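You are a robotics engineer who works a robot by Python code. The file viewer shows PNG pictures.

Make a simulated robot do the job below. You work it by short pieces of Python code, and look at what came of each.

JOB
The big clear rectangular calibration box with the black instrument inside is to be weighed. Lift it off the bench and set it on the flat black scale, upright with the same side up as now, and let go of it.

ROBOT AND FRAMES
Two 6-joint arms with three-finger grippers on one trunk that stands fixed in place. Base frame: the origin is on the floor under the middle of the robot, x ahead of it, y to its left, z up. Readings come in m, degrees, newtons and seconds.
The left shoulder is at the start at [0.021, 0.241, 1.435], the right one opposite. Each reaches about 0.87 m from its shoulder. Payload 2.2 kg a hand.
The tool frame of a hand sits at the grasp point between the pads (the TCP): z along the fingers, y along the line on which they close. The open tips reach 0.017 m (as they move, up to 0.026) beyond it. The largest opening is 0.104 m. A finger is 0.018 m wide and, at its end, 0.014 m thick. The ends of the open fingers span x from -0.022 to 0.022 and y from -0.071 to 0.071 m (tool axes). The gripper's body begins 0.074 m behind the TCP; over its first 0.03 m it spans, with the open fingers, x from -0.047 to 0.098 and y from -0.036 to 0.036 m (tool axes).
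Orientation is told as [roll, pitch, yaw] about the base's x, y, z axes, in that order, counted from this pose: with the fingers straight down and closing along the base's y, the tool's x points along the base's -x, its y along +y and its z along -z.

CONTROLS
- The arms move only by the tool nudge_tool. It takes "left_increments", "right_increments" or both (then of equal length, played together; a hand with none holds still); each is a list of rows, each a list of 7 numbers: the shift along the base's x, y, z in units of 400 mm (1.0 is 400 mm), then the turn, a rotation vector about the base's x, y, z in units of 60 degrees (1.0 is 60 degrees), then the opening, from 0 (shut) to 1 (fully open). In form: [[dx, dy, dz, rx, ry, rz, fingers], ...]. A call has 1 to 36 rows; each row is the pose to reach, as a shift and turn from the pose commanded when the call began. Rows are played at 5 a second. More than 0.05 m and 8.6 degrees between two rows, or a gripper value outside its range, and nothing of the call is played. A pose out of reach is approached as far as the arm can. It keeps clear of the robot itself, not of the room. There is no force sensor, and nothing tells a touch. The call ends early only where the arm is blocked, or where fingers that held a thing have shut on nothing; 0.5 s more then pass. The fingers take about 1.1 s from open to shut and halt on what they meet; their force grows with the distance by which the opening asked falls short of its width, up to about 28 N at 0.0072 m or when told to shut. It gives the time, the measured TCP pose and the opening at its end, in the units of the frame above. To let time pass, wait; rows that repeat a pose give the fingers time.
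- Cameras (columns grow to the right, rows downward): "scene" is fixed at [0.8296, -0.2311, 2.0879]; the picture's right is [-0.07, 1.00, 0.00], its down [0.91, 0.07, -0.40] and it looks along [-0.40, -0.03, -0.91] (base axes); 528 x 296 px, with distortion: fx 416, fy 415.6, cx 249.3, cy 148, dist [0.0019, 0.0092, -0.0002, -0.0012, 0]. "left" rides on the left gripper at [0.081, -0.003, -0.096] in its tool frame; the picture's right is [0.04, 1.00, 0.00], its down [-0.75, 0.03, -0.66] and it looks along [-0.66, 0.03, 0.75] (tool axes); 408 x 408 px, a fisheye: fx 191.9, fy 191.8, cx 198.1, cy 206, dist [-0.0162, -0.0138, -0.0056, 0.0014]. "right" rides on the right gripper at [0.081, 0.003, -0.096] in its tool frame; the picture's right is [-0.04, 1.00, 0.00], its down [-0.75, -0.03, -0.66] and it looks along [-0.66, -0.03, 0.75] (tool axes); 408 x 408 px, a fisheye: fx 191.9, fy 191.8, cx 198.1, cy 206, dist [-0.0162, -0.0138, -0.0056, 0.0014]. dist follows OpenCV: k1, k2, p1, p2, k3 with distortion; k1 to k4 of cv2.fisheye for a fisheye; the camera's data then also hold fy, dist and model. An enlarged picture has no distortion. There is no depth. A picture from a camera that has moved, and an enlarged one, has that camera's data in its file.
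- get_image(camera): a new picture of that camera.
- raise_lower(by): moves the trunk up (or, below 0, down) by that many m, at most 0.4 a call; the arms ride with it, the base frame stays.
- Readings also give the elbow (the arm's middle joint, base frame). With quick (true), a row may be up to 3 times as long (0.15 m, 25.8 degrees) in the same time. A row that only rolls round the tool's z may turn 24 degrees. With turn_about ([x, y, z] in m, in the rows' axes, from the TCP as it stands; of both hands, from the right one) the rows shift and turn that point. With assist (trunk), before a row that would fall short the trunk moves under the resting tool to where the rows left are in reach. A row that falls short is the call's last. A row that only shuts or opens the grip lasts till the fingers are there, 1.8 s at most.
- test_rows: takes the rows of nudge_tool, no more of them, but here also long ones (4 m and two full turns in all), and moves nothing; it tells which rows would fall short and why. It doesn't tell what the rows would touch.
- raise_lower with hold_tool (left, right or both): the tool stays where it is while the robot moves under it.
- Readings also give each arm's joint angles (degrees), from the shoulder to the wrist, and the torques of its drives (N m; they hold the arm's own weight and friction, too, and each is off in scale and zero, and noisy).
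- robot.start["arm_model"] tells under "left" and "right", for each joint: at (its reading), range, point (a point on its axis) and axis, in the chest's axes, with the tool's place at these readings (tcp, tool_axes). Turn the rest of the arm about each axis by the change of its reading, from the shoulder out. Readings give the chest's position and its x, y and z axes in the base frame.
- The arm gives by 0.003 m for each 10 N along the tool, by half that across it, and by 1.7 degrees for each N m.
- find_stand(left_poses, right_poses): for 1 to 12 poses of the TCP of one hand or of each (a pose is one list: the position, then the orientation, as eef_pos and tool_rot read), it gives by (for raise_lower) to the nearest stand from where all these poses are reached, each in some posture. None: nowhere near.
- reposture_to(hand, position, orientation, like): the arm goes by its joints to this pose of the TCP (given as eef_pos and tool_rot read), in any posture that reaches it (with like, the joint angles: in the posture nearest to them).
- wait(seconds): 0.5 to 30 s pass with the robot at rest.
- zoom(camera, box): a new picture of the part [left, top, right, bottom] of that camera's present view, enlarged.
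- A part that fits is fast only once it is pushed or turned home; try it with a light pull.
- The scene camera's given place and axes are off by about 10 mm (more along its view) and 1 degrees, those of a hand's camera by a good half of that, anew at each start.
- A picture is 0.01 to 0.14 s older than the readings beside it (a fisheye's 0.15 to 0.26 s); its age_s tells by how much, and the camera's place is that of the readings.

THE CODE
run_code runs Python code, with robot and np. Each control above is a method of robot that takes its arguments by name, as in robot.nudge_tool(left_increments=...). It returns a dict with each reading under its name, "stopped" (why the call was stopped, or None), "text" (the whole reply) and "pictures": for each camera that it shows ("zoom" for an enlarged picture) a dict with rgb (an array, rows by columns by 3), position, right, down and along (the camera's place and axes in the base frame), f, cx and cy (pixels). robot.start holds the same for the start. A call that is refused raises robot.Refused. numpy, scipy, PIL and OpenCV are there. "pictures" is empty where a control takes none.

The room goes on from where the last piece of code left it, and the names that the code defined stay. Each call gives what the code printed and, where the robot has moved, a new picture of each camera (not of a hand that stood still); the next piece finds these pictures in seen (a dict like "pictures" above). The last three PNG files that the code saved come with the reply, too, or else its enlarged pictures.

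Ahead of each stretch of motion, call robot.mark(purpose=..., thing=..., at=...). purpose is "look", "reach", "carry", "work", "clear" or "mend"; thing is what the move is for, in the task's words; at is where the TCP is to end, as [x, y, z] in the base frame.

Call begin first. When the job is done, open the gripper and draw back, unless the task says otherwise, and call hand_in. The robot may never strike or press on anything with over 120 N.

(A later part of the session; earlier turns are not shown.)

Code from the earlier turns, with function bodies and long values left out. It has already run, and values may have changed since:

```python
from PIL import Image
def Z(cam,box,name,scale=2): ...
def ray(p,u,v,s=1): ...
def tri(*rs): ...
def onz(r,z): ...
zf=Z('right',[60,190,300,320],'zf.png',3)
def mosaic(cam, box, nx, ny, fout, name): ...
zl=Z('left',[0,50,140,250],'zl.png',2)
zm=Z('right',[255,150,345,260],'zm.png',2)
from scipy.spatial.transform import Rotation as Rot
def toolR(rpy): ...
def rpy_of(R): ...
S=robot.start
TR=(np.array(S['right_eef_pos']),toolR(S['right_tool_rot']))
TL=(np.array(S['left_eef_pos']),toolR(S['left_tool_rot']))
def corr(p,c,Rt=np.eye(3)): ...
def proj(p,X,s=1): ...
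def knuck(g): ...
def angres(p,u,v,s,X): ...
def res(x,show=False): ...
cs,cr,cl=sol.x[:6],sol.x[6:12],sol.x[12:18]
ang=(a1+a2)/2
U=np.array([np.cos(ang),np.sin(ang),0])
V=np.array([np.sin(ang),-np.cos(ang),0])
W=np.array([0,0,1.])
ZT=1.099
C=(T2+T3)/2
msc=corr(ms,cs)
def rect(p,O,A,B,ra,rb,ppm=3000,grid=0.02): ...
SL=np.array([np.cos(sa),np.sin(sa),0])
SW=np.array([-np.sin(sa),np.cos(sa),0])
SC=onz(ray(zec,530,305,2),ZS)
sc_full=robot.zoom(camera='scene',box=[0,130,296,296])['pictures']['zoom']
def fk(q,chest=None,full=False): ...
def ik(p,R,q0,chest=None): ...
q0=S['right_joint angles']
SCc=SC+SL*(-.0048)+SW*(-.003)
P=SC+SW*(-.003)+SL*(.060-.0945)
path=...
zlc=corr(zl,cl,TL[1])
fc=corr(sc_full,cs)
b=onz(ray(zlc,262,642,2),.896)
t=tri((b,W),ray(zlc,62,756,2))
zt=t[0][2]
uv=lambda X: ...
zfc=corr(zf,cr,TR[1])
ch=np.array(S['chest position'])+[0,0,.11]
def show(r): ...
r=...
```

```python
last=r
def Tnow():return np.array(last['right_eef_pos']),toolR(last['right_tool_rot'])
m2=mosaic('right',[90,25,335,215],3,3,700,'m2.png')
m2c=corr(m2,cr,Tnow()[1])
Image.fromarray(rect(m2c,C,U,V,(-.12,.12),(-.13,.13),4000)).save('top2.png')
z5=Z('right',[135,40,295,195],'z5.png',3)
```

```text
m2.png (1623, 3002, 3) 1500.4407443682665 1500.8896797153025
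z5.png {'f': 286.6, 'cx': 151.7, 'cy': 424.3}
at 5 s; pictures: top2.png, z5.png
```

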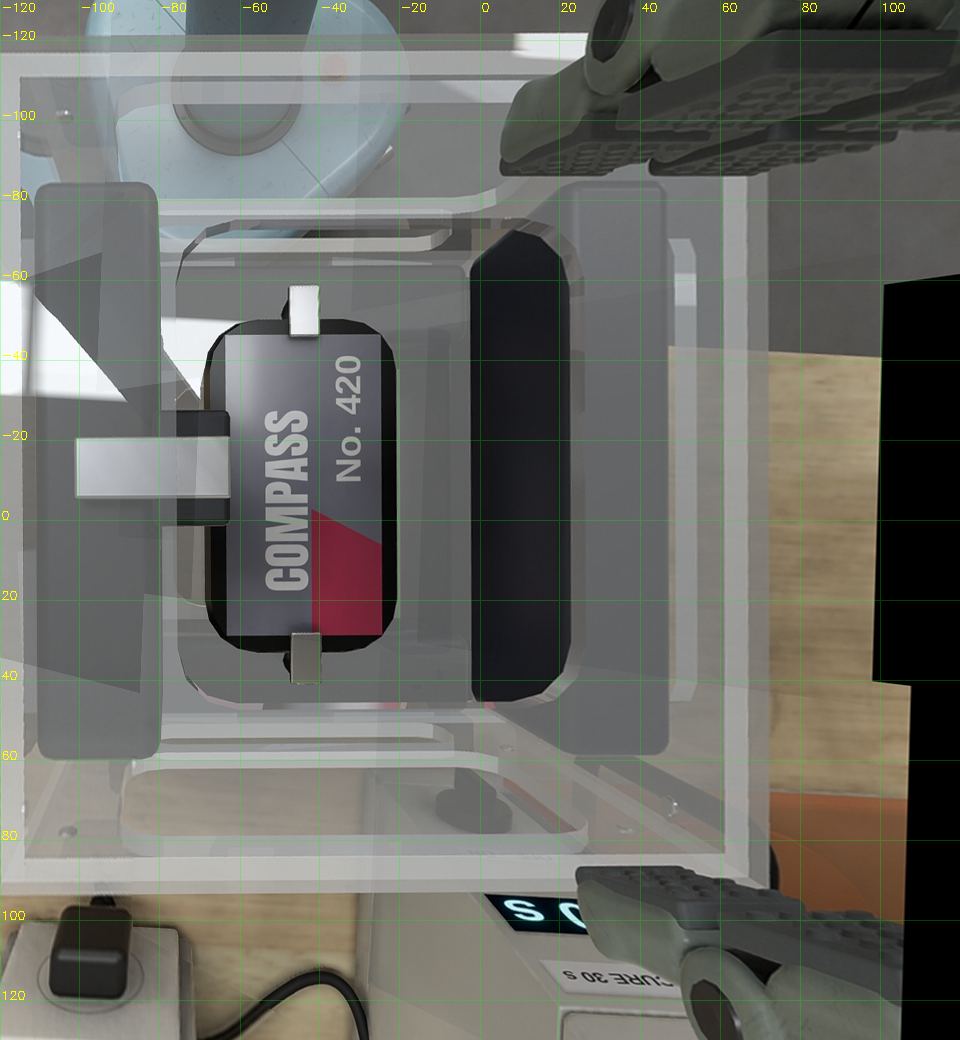

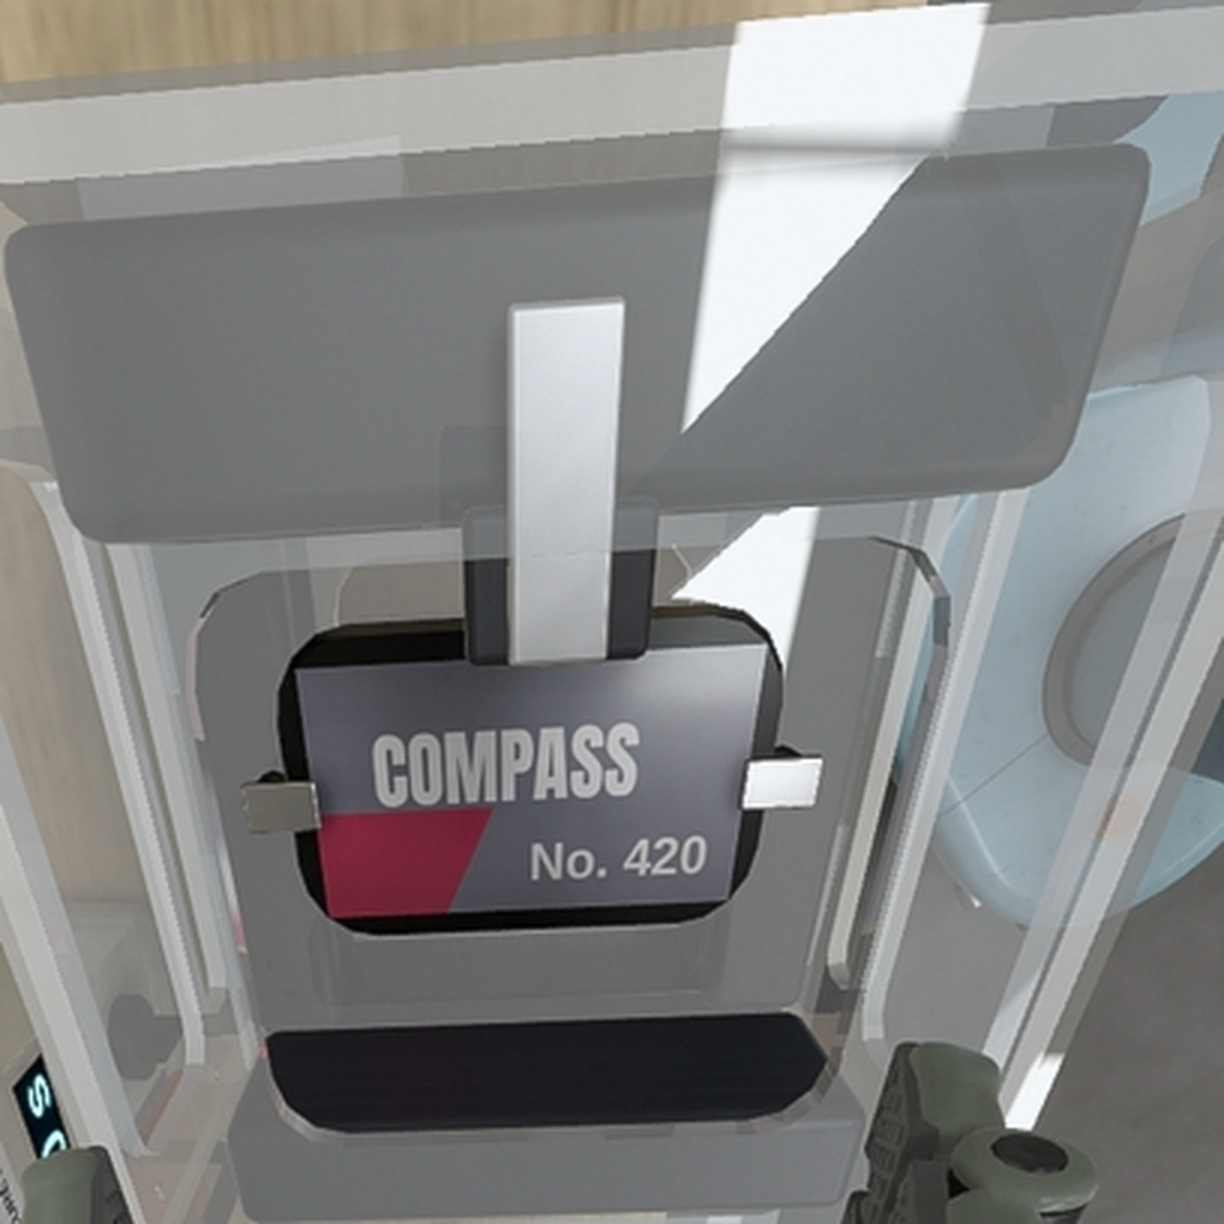

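```python
ms2=mosaic('scene',[100,102,240,252],2,3,2800,'ms2.png')
ms2c=corr(ms2,cs)
Image.fromarray(np.hstack([rect(p,C,U,V,(-.15,.15),(-.15,.15),2400) for p in(msc,ms2c)])).save('top3.png')
```

```text
ms2.png (1037, 1119, 3) 1092.542030639568 323.1099618705352
at 5 s; pictures: ms2.png, top3.png
```

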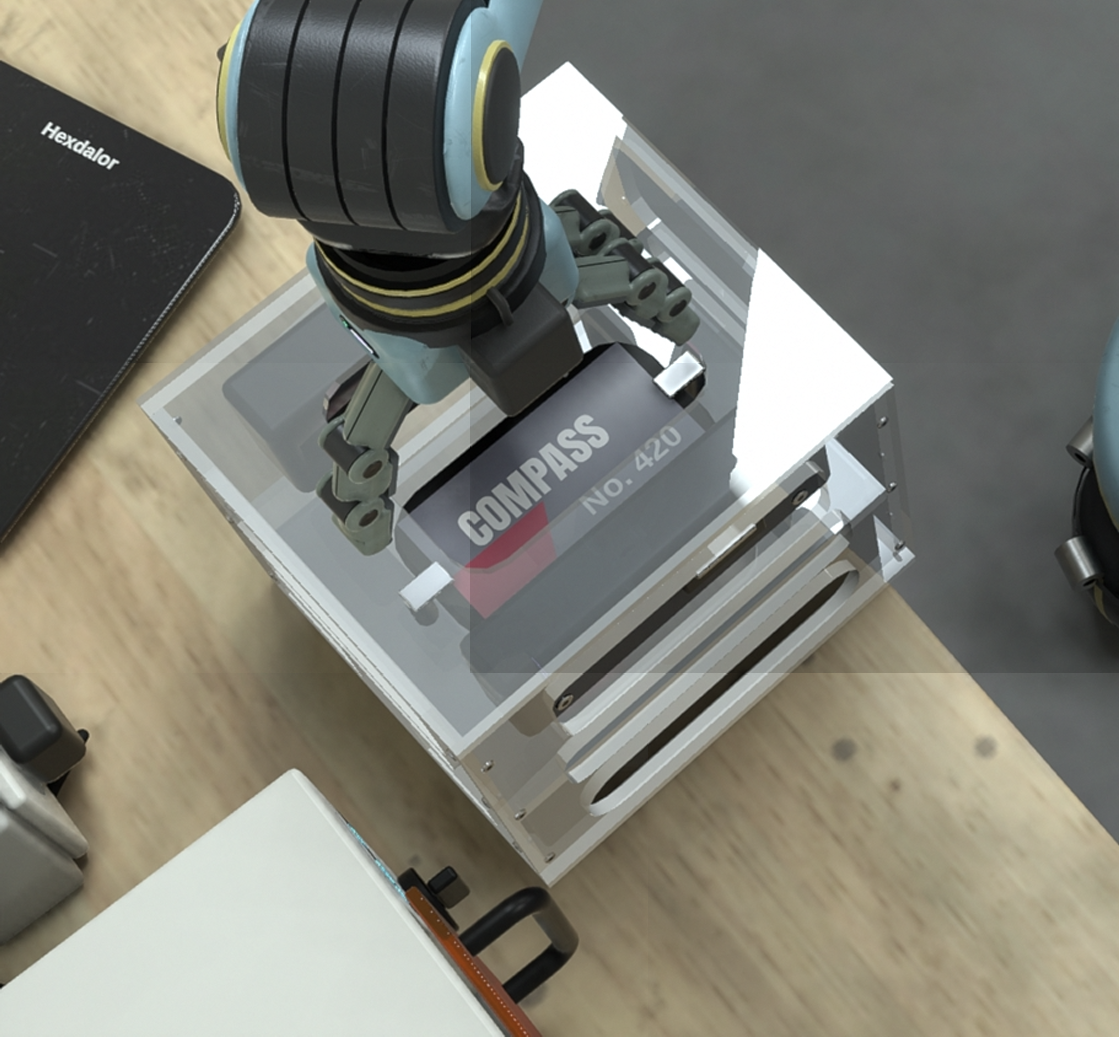

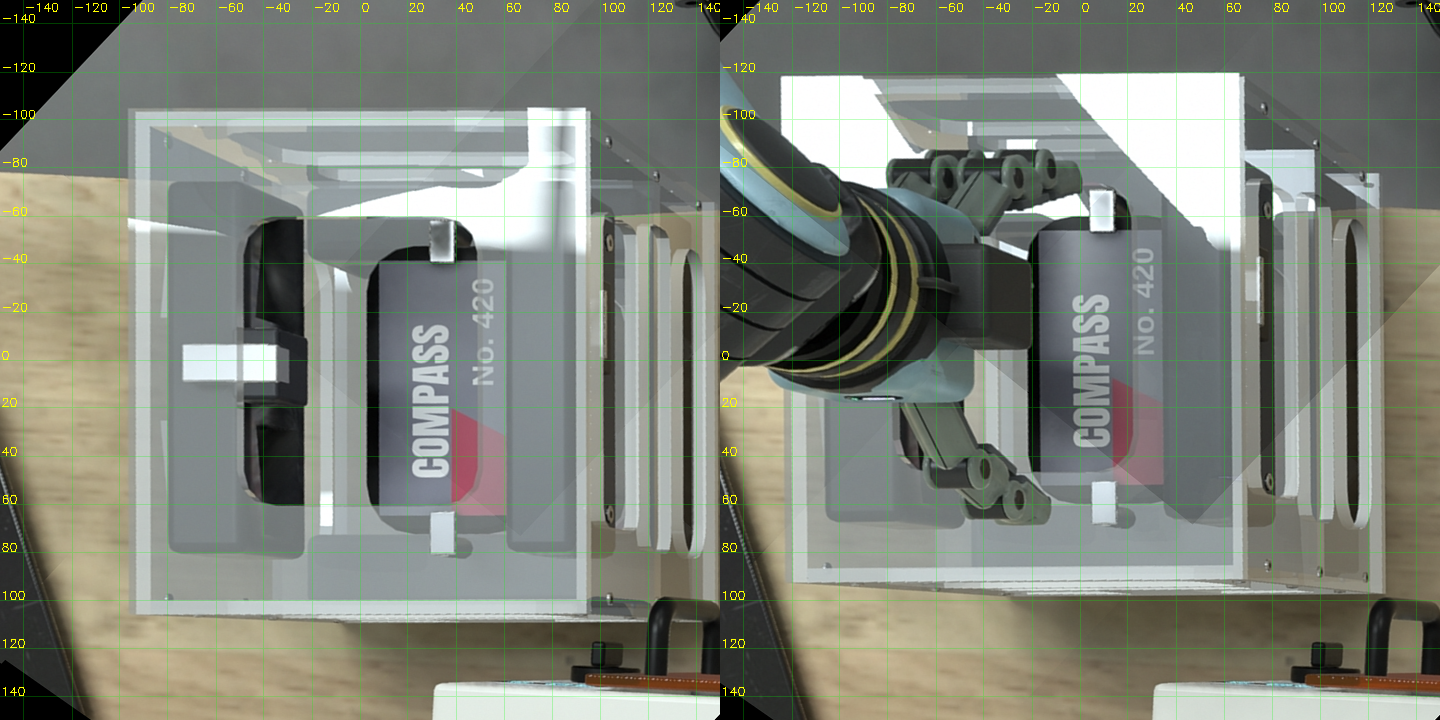

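```python
z6=robot.zoom(camera='scene',box=[100,102,240,252]);print(z6['text']);z6=z6['pictures']['zoom']
cn=[onz(ray(ms2c,*p),ZT) for p in[(568,61),(892,378),(459,757),(139,403)]]
co=[onz(ray(msc,*p),ZT) for p in[(569,60),(895,383),(458,763),(134,405)]]
print([uv(c) for c in cn]);print([uv(c) for c in co])
C2=C+U*(-.0267)+V*(-.0143)
a2=ang+np.radians(0.3);U2=np.array([np.cos(a2),np.sin(a2),0]);V2=np.array([np.sin(a2),-np.cos(a2),0])
print(C2)
Image.fromarray(np.hstack([rect(p,C2,U2,V2,(-.11,.11),(-.12,.12),3400) for p in(corr(z6,cs),m2c)])).save('top3.png')
ze2=corr(robot.zoom(camera='scene',box=[20,100,140,190])['pictures']['zoom'],cs)
Image.fromarray(rect(ze2,SC,SW,SL,(-.13,.13),(-.15,.15),2000)).save('scale.png')
```

```text
1.97 times; it has an f, cx and cy of its own
[array([-0.1245, -0.1185,  1.099 ]), array([ 0.0659, -0.1198,  1.099 ]), array([0.0686, 0.0907, 1.099 ]), array([-0.1209,  0.092 ,  1.099 ])]
[array([-0.096, -0.105,  1.099]), array([ 0.0933, -0.1058,  1.099 ]), array([0.0938, 0.1028, 1.099 ]), array([-0.0946,  0.1049,  1.099 ])]
[ 0.4376 -0.4575  1.099 ]
at 5 s; pictures: top3.png, scale.png
```

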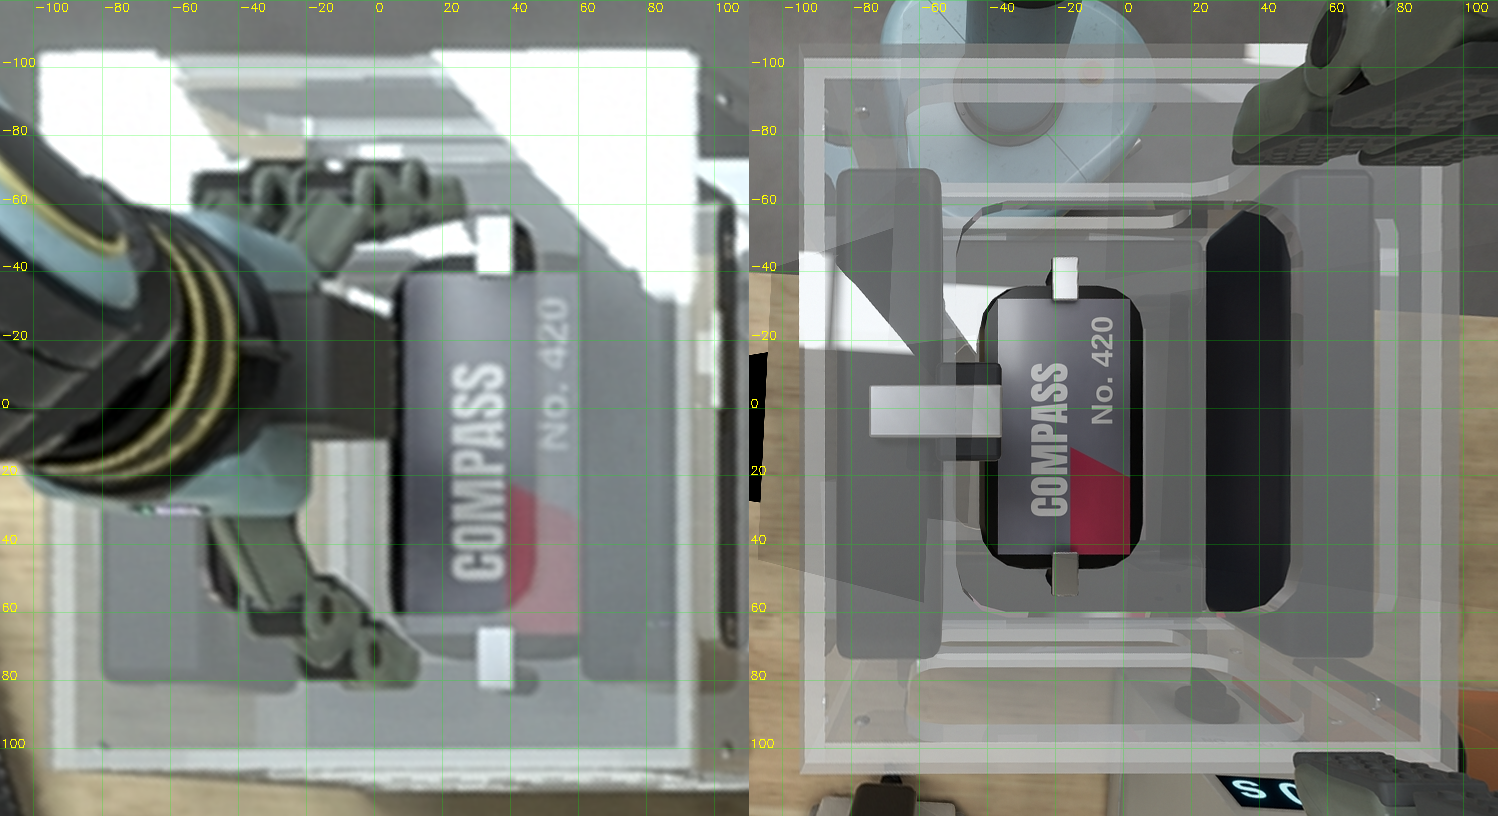

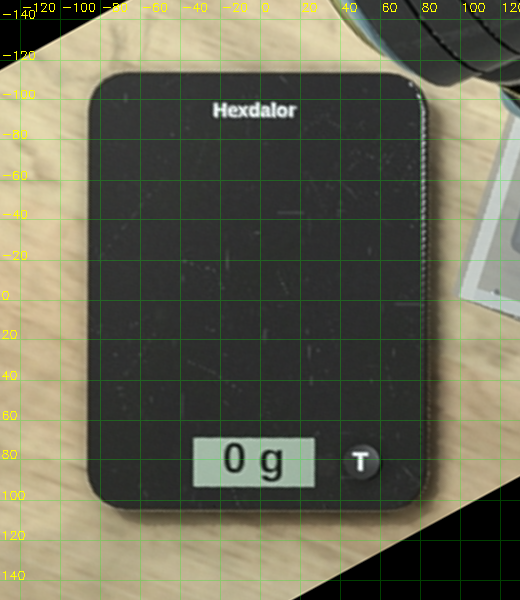

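```python
cmd={'p':np.array([C[0],C[1],1.17]),'R':toolR([0,0,48.06])}
def mkrows(poses):
    return [[*((np.array(p)-cmd['p'])/.4).tolist(),*(np.degrees(Rot.from_matrix(R@cmd['R'].T).as_rotvec())/60).tolist(),float(g)] for p,R,g in poses]
def play(poses):
    global last
    last=robot.nudge_tool(right_increments=mkrows(poses))
    if last['stopped'] is None: cmd['p']=np.array(poses[-1][0]);cmd['R']=poses[-1][1]
    else: print(last['text'])
    show(last);print('err mm',(np.array(last['right_eef_pos'])-poses[-1][0])*1000)
    return last
sm=lambda s:np.clip(s,0,1)**2*(3-2*np.clip(s,0,1))
G=C2-U2*.0005-V2*.0003;YG=48.3
p0=cmd['p'].copy();poses=[]
zs=[1.166,1.158,1.148,1.137,1.127,1.118,1.111,1.107]
for i,z in enumerate(zs):
    s=sm((i+1)/4);p=p0+(G-p0)*s;p[2]=z
    poses.append((p,toolR([0,0,48.06+(YG-48.06)*s]),0.6))
print(robot.test_rows(right_increments=mkrows(poses))['text'])
robot.mark(purpose='reach',thing='calibration box',at=[float(G[0]),float(G[1]),1.061])
r=play(poses)
```

```text
every row is in reach
stopped None
time_s 7.9
right_eef_pos [0.4372, -0.4576, 1.1078]
right_tool_rot [0.0, 0.3, 48.3]
right_width 0.062
right_joint angles [14.9, 33.6, 0.0, 87.0, 32.9, -102.6, -50.0]
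right_joint torques [12.15, 10.81, -0.38, 6.26, 0.17, -0.04, -0.02]
chest position [0.0015, -0.0003, 1.5461]
err mm [0.1127 0.0552 0.8   ]
at 8 s; pictures: scene, right
```

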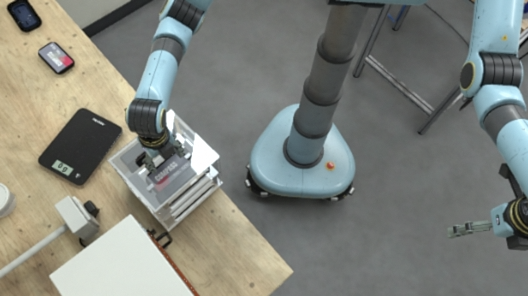

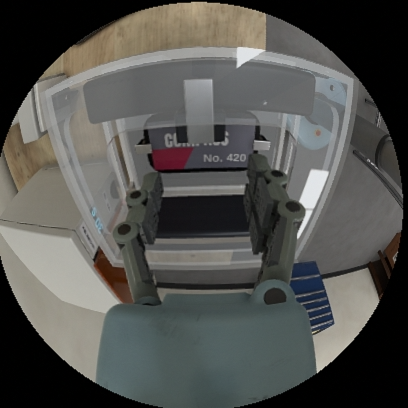

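```python
z7=Z('scene',[120,125,210,195],'z7.png',2)
z8=Z('right',[90,110,320,300],'z8.png',3)
z8c=corr(z8,cr,Tnow()[1])
Image.fromarray(rect(z8c,C2,U2,V2,(-.11,.11),(-.12,.12),3400)).save('top3.png')
```

```text
z7.png {'f': 1758.0, 'cx': 619.7, 'cy': 97.2}
z8.png {'f': 260.4, 'cx': 186.7, 'cy': 206.1}
at 8 s; pictures: z7.png, z8.png, top3.png
```

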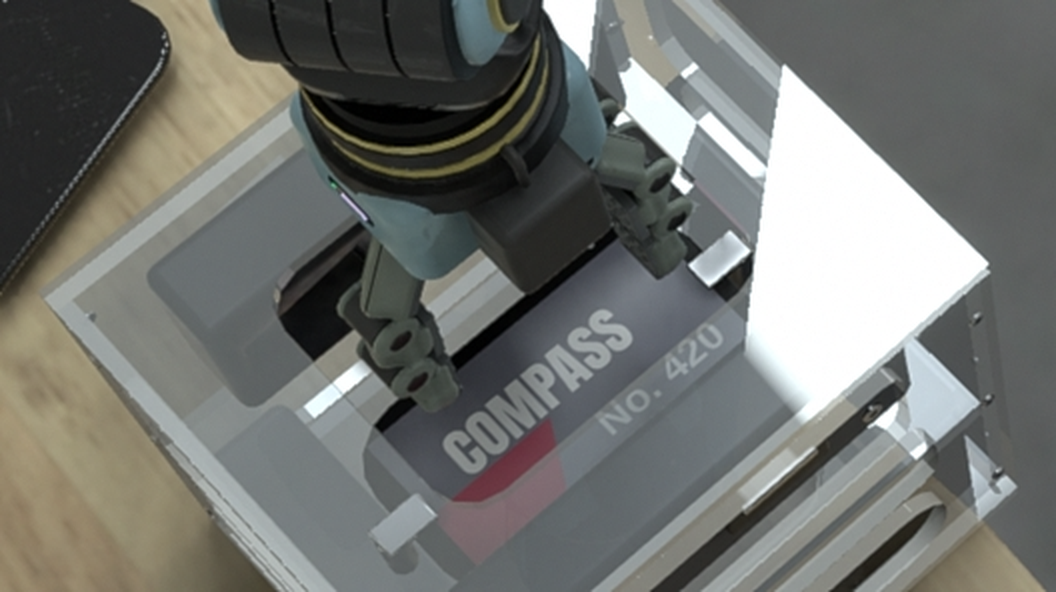

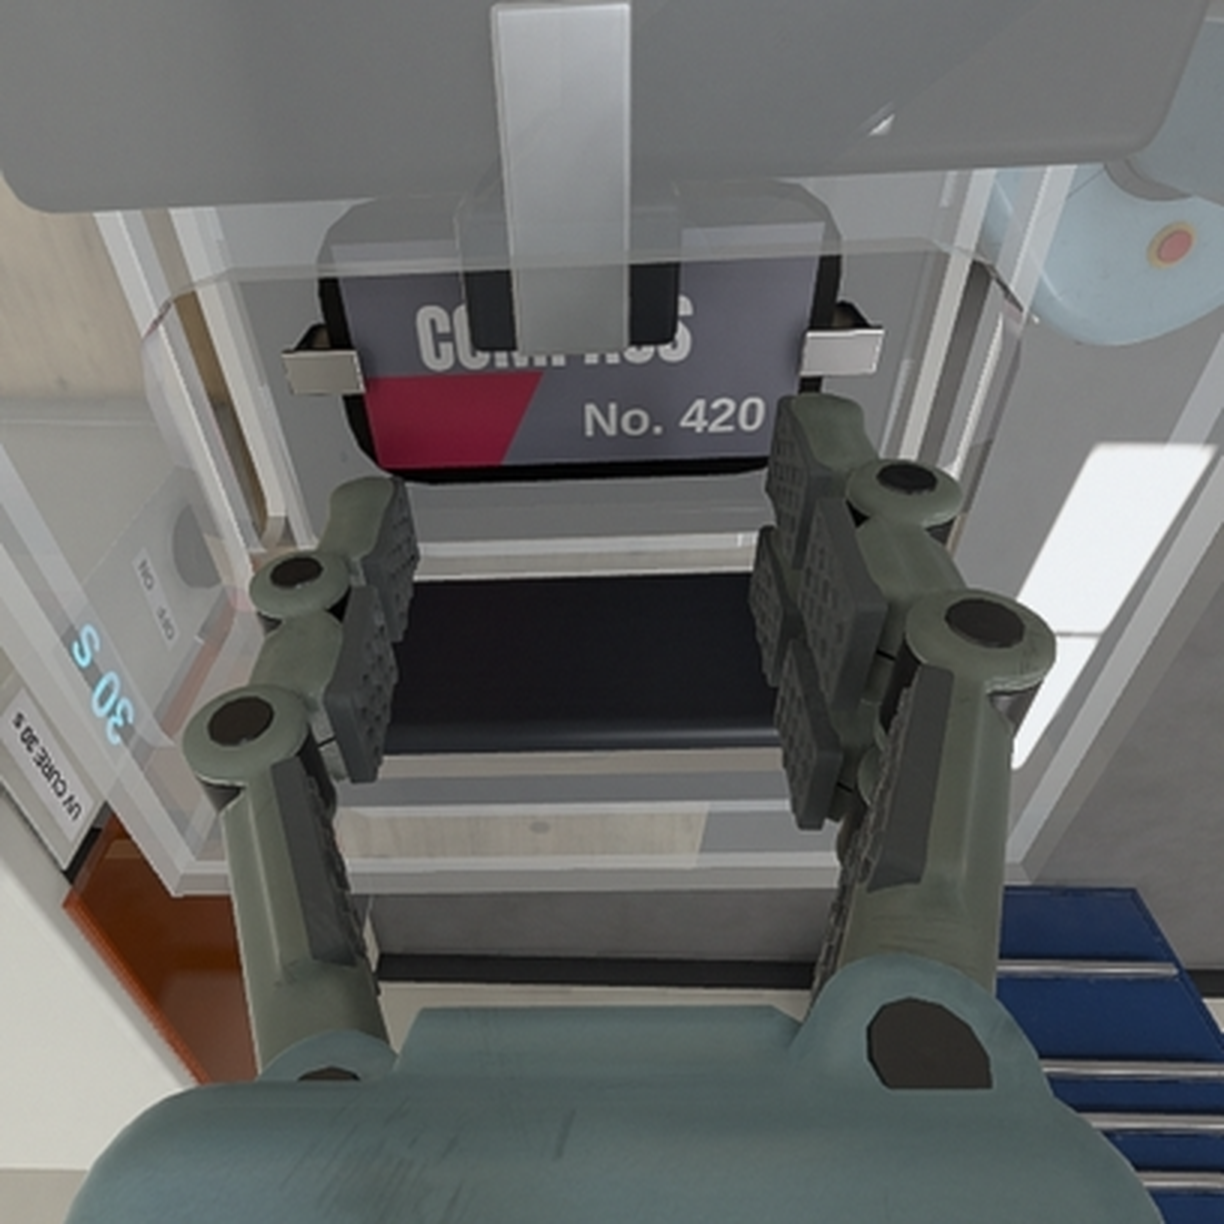

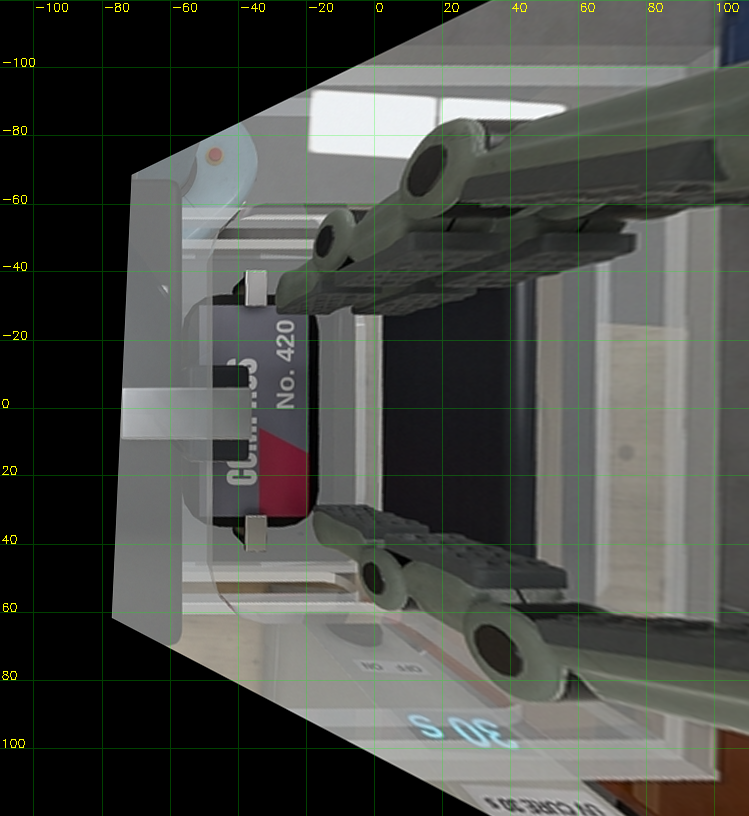

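```python
def tool_pt(pc,u,v,s,x,T=None):
    T=T or Tnow();o,d=ray(pc,u,v,s);o=T[1].T@(o-T[0]);d=T[1].T@d
    return (o+d*(x-o[0])/d[0])*1000
for n,(u,v,x) in {'t1':(240,722,.0097),'t1out':(184,738,.009),'t2':(297,571,.0097),'t2out':(251,586,.009),'f1':(985,620,.0227),'f1out':(1055,648,.022),'f2':(906,477,.0227),'f2out':(962,495,.022),'ftip':(858,402,.022),'fbase':(928,1062,.029)}.items():print(n,tool_pt(z8c,u,v,3,x))
zmc=corr(zm,cr,TR[1])
for n,(u,v,x) in {'f1':(466,479,.0227),'f1out':(576,528,.022),'f2':(405,265,.0227),'f2out':(490,298,.022),'ftip':(367,160,.022),'mid_a':(462,425,.021),'mid_b':(425,352,.021)}.items():print('open',n,tool_pt(zmc,u,v,2,x,TR))
```

```text
t1 [  9.7    -42.4955 -34.4196]
t1out [  9.     -48.9132 -36.1413]
t2 [  9.7    -43.7586  -4.349 ]
t2out [  9.     -50.1589  -6.787 ]
f1 [ 22.7     41.093  -34.2536]
f1out [ 22.      46.7901 -38.0489]
f2 [22.7    42.3161 -4.8981]
f2out [22.     48.4508 -8.6846]
ftip [22.     42.8214 19.4769]
fbase [ 29.      18.1972 -79.4144]
open f1 [ 22.7     53.4945 -39.6192]
open f1out [ 22.      59.     -44.0871]
open f2 [ 22.7     63.015  -10.9719]
open f2out [ 22.      68.487  -15.7575]
open ftip [22.     69.935  11.1545]
open mid_a [ 21.      58.0216 -31.7704]
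open mid_b [ 21.      59.9343 -22.1397]
at 8 s; pictures: none, as the robot has not moved
```

```python
G=G+V2*.0007
RG=toolR([0,0,YG]);poses=[]
for z,g in zip([1.102,1.094,1.086,1.078,1.071,1.066,1.063,1.062,1.062,1.062,1.062],[.6,.6,.6,.6,.6,.65,.7,.78,.86,.93,1.0]):
    poses.append((np.array([G[0],G[1],z]),RG,g))
robot.mark(purpose='reach',thing='calibration box',at=[float(G[0]),float(G[1]),1.062])
r=play(poses)
z7=Z('scene',[110,110,230,225],'z7.png',2)
z8=Z('right',[70,110,340,310],'z8.png',3)
z8c=corr(z8,cr,Tnow()[1])
```

```text
stopped None
time_s 15.5
right_eef_pos [0.4371, -0.4584, 1.0625]
right_tool_rot [0.0, 0.1, 48.3]
right_width 0.0993
right_joint angles [14.2, 30.8, 0.0, 80.7, 29.9, -96.2, -53.1]
right_joint torques [11.45, 10.25, -0.48, 5.7, 0.06, -0.53, -0.02]
chest position [0.0018, -0.0003, 1.5461]
err mm [-0.5104 -0.2797  0.5   ]
z7.png {'f': 1070.5, 'cx': 467.6, 'cy': 97.7}
z8.png {'f': 198.8, 'cx': 186.5, 'cy': 195.3}
at 16 s; pictures: scene, right, z7.png, z8.png
```

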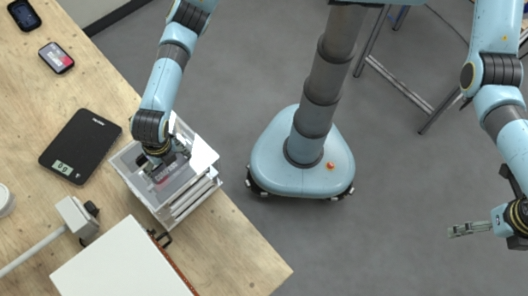

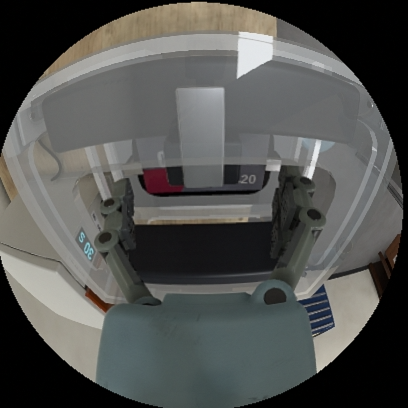

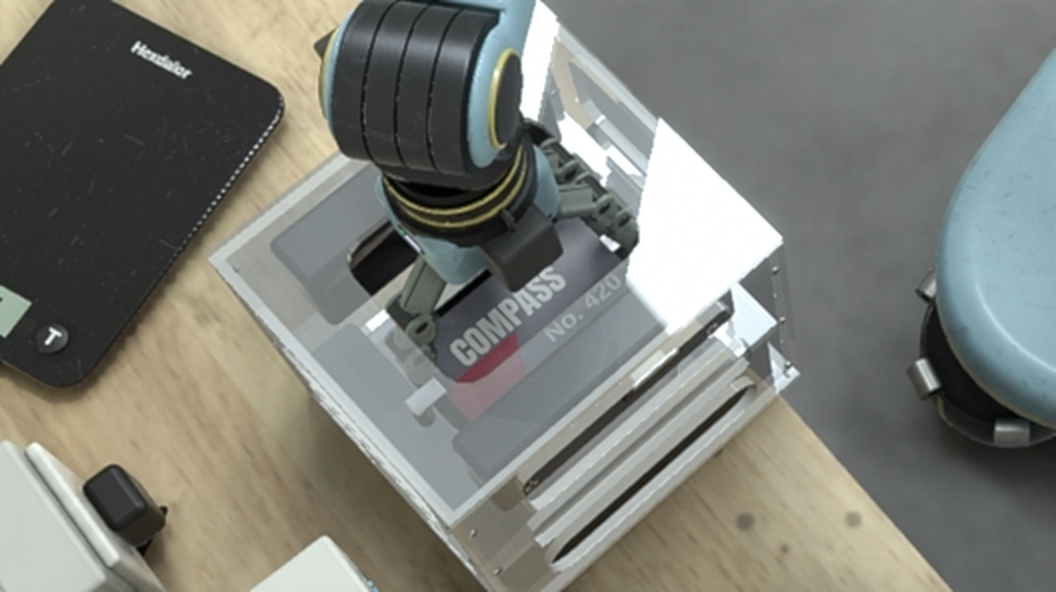

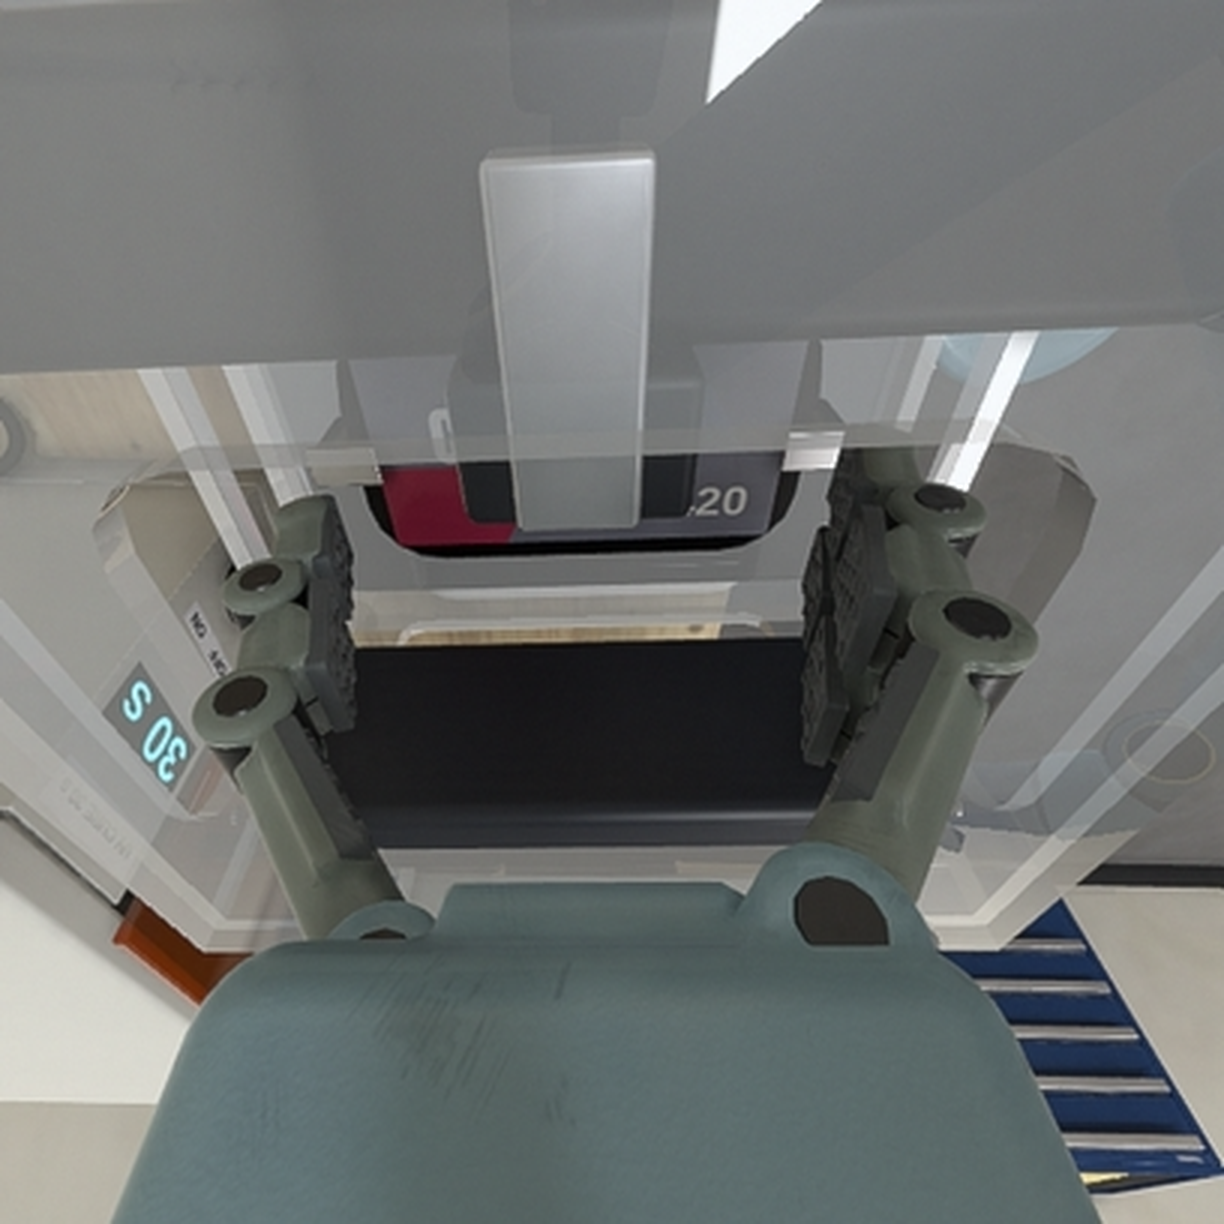

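```python
ref8=z8;ref7=z7;tq0=np.array(last['right_joint torques'])
robot.mark(purpose='carry',thing='calibration box',at=[float(P[0]),float(P[1]),1.08])
poses=[(np.array([G[0],G[1],z]),RG,1.0) for z in[1.064,1.068,1.073,1.078,1.082]]
r=play(poses)
print(np.array(last['right_joint torques'])-tq0)
z7=Z('scene',[110,110,230,225],'z7.png',2)
z8=Z('right',[70,110,340,310],'z8.png',3)
```

```text
stopped None
time_s 17.0
right_eef_pos [0.4381, -0.4596, 1.075]
right_tool_rot [0.1, 0.3, 48.4]
right_width 0.0987
right_joint angles [14.5, 31.4, 0.0, 82.7, 30.5, -98.4, -52.2]
right_joint torques [20.06, 14.4, -0.4, 11.54, 0.26, -0.11, 0.01]
chest position [0.0019, -0.0014, 1.5468]
err mm [ 0.4896 -1.4797 -7.    ]
[8.61 4.15 0.08 5.84 0.2  0.42 0.03]
z7.png {'f': 1070.5, 'cx': 467.6, 'cy': 97.7}
z8.png {'f': 198.8, 'cx': 186.5, 'cy': 195.3}
at 17 s; pictures: scene, right, z7.png, z8.png
```

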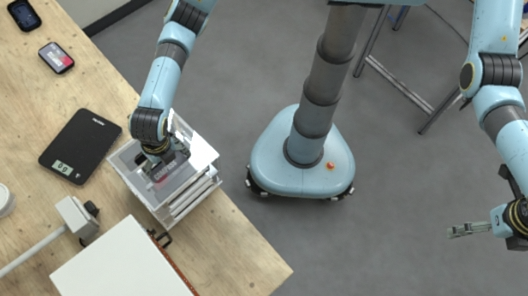

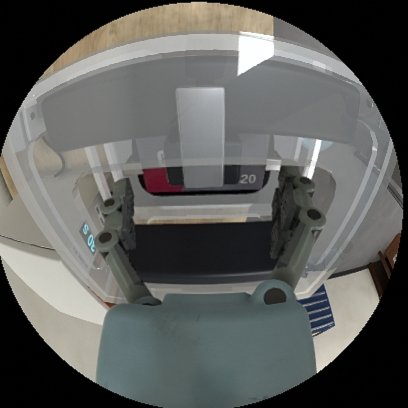

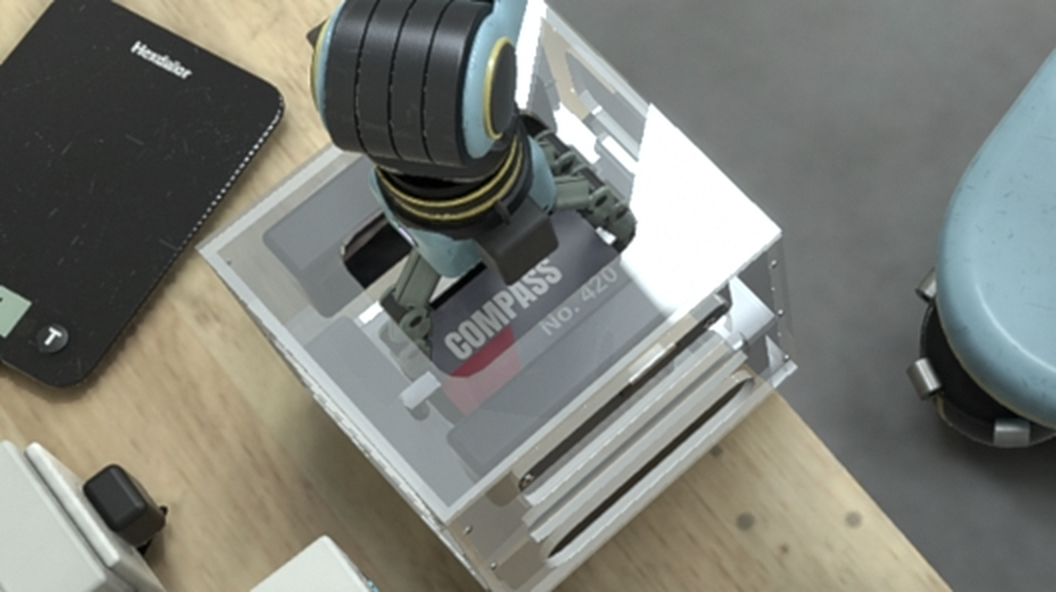

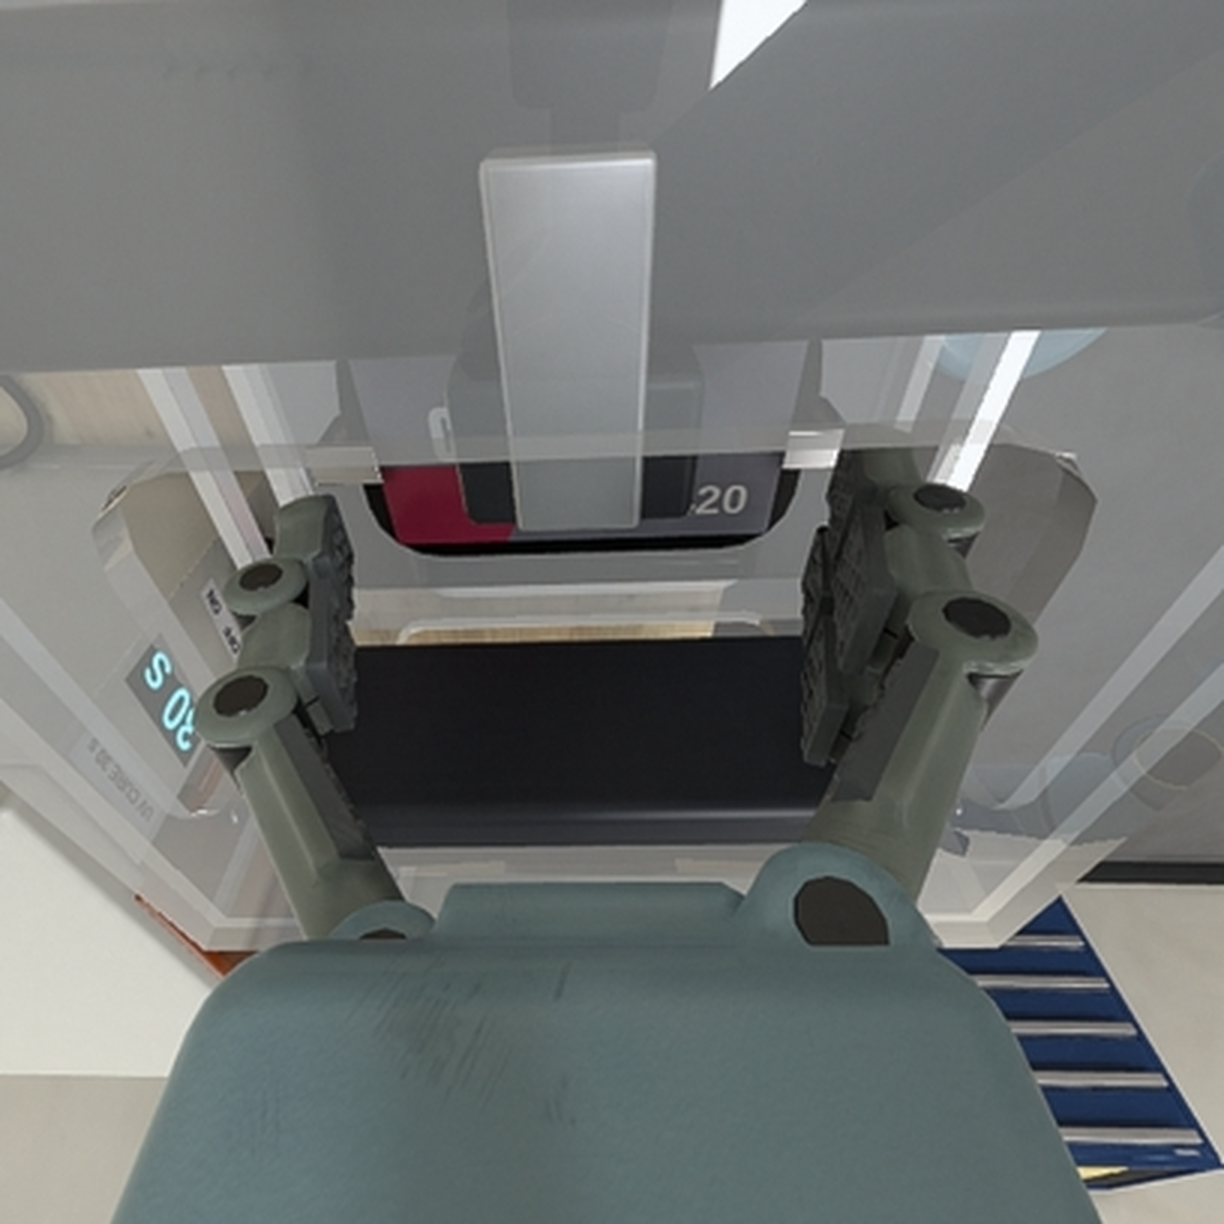

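```python
P=SC+SW*(-.003)+SL*(.063-.1055);print(P)
mj=lambda s:(lambda t:t**3*(10-15*t+6*t*t))(np.clip(s,0,1))
p0=cmd['p'].copy();pe=np.array([P[0]-.0005,P[1]+.0015,1.102]);N=26;poses=[]
for i in range(1,N+1):
    s=sm((i-1)/(N-3));p=p0+(pe-p0)*s
    p[2]=p0[2]+(1.128-p0[2])*sm(i/10)+(pe[2]-1.128)*sm((i-(N-9))/9)
    poses.append((p,toolR([0,0,YG+(66-YG)*sm((i-1)/17)]),1.0))
def clear(p,R,X):
    d=R.T@(np.r_[X,p[2]]-p);return np.hypot(max(abs(d[0])-.095,0),max(abs(d[1])-.106,0))
for X in([.5255,-.6714],[.524,-.722],[.582,-.52],[.52,-.655]):print(min(clear(p,R,X) for p,R,g in poses))
t=robot.test_rows(right_increments=mkrows(poses))['text'];print(t)
if t.startswith('every row'):
    robot.mark(purpose='carry',thing='calibration box',at=[float(P[0]),float(P[1]),1.081])
    r=play(poses)
    z7=Z('scene',[0,60,150,195],'z7.png',3)
    z8=Z('right',[70,110,340,310],'z8.png',3)
```

```text
[ 0.3043 -0.7449  0.9145]
0.06331494882448228
0.08421702146954262
0.03605776151386471
0.05092674302790774
every row is in reach
stopped None
time_s 22.5
right_eef_pos [0.3042, -0.7448, 1.0936]
right_tool_rot [0.1, 0.0, 66.1]
right_width 0.0985
right_joint angles [6.2, 62.0, 0.0, 50.5, 63.8, -77.7, -101.1]
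right_joint torques [12.64, 31.56, -0.28, 5.45, 0.1, 0.0, 0.02]
chest position [0.0009, -0.0029, 1.5454]
err mm [ 0.3834 -1.3742 -8.4   ]
z7.png {'f': 913.0, 'cx': 616.0, 'cy': 193.0}
z8.png {'f': 198.8, 'cx': 186.5, 'cy': 195.3}
at 23 s; pictures: scene, right, z7.png, z8.png
```

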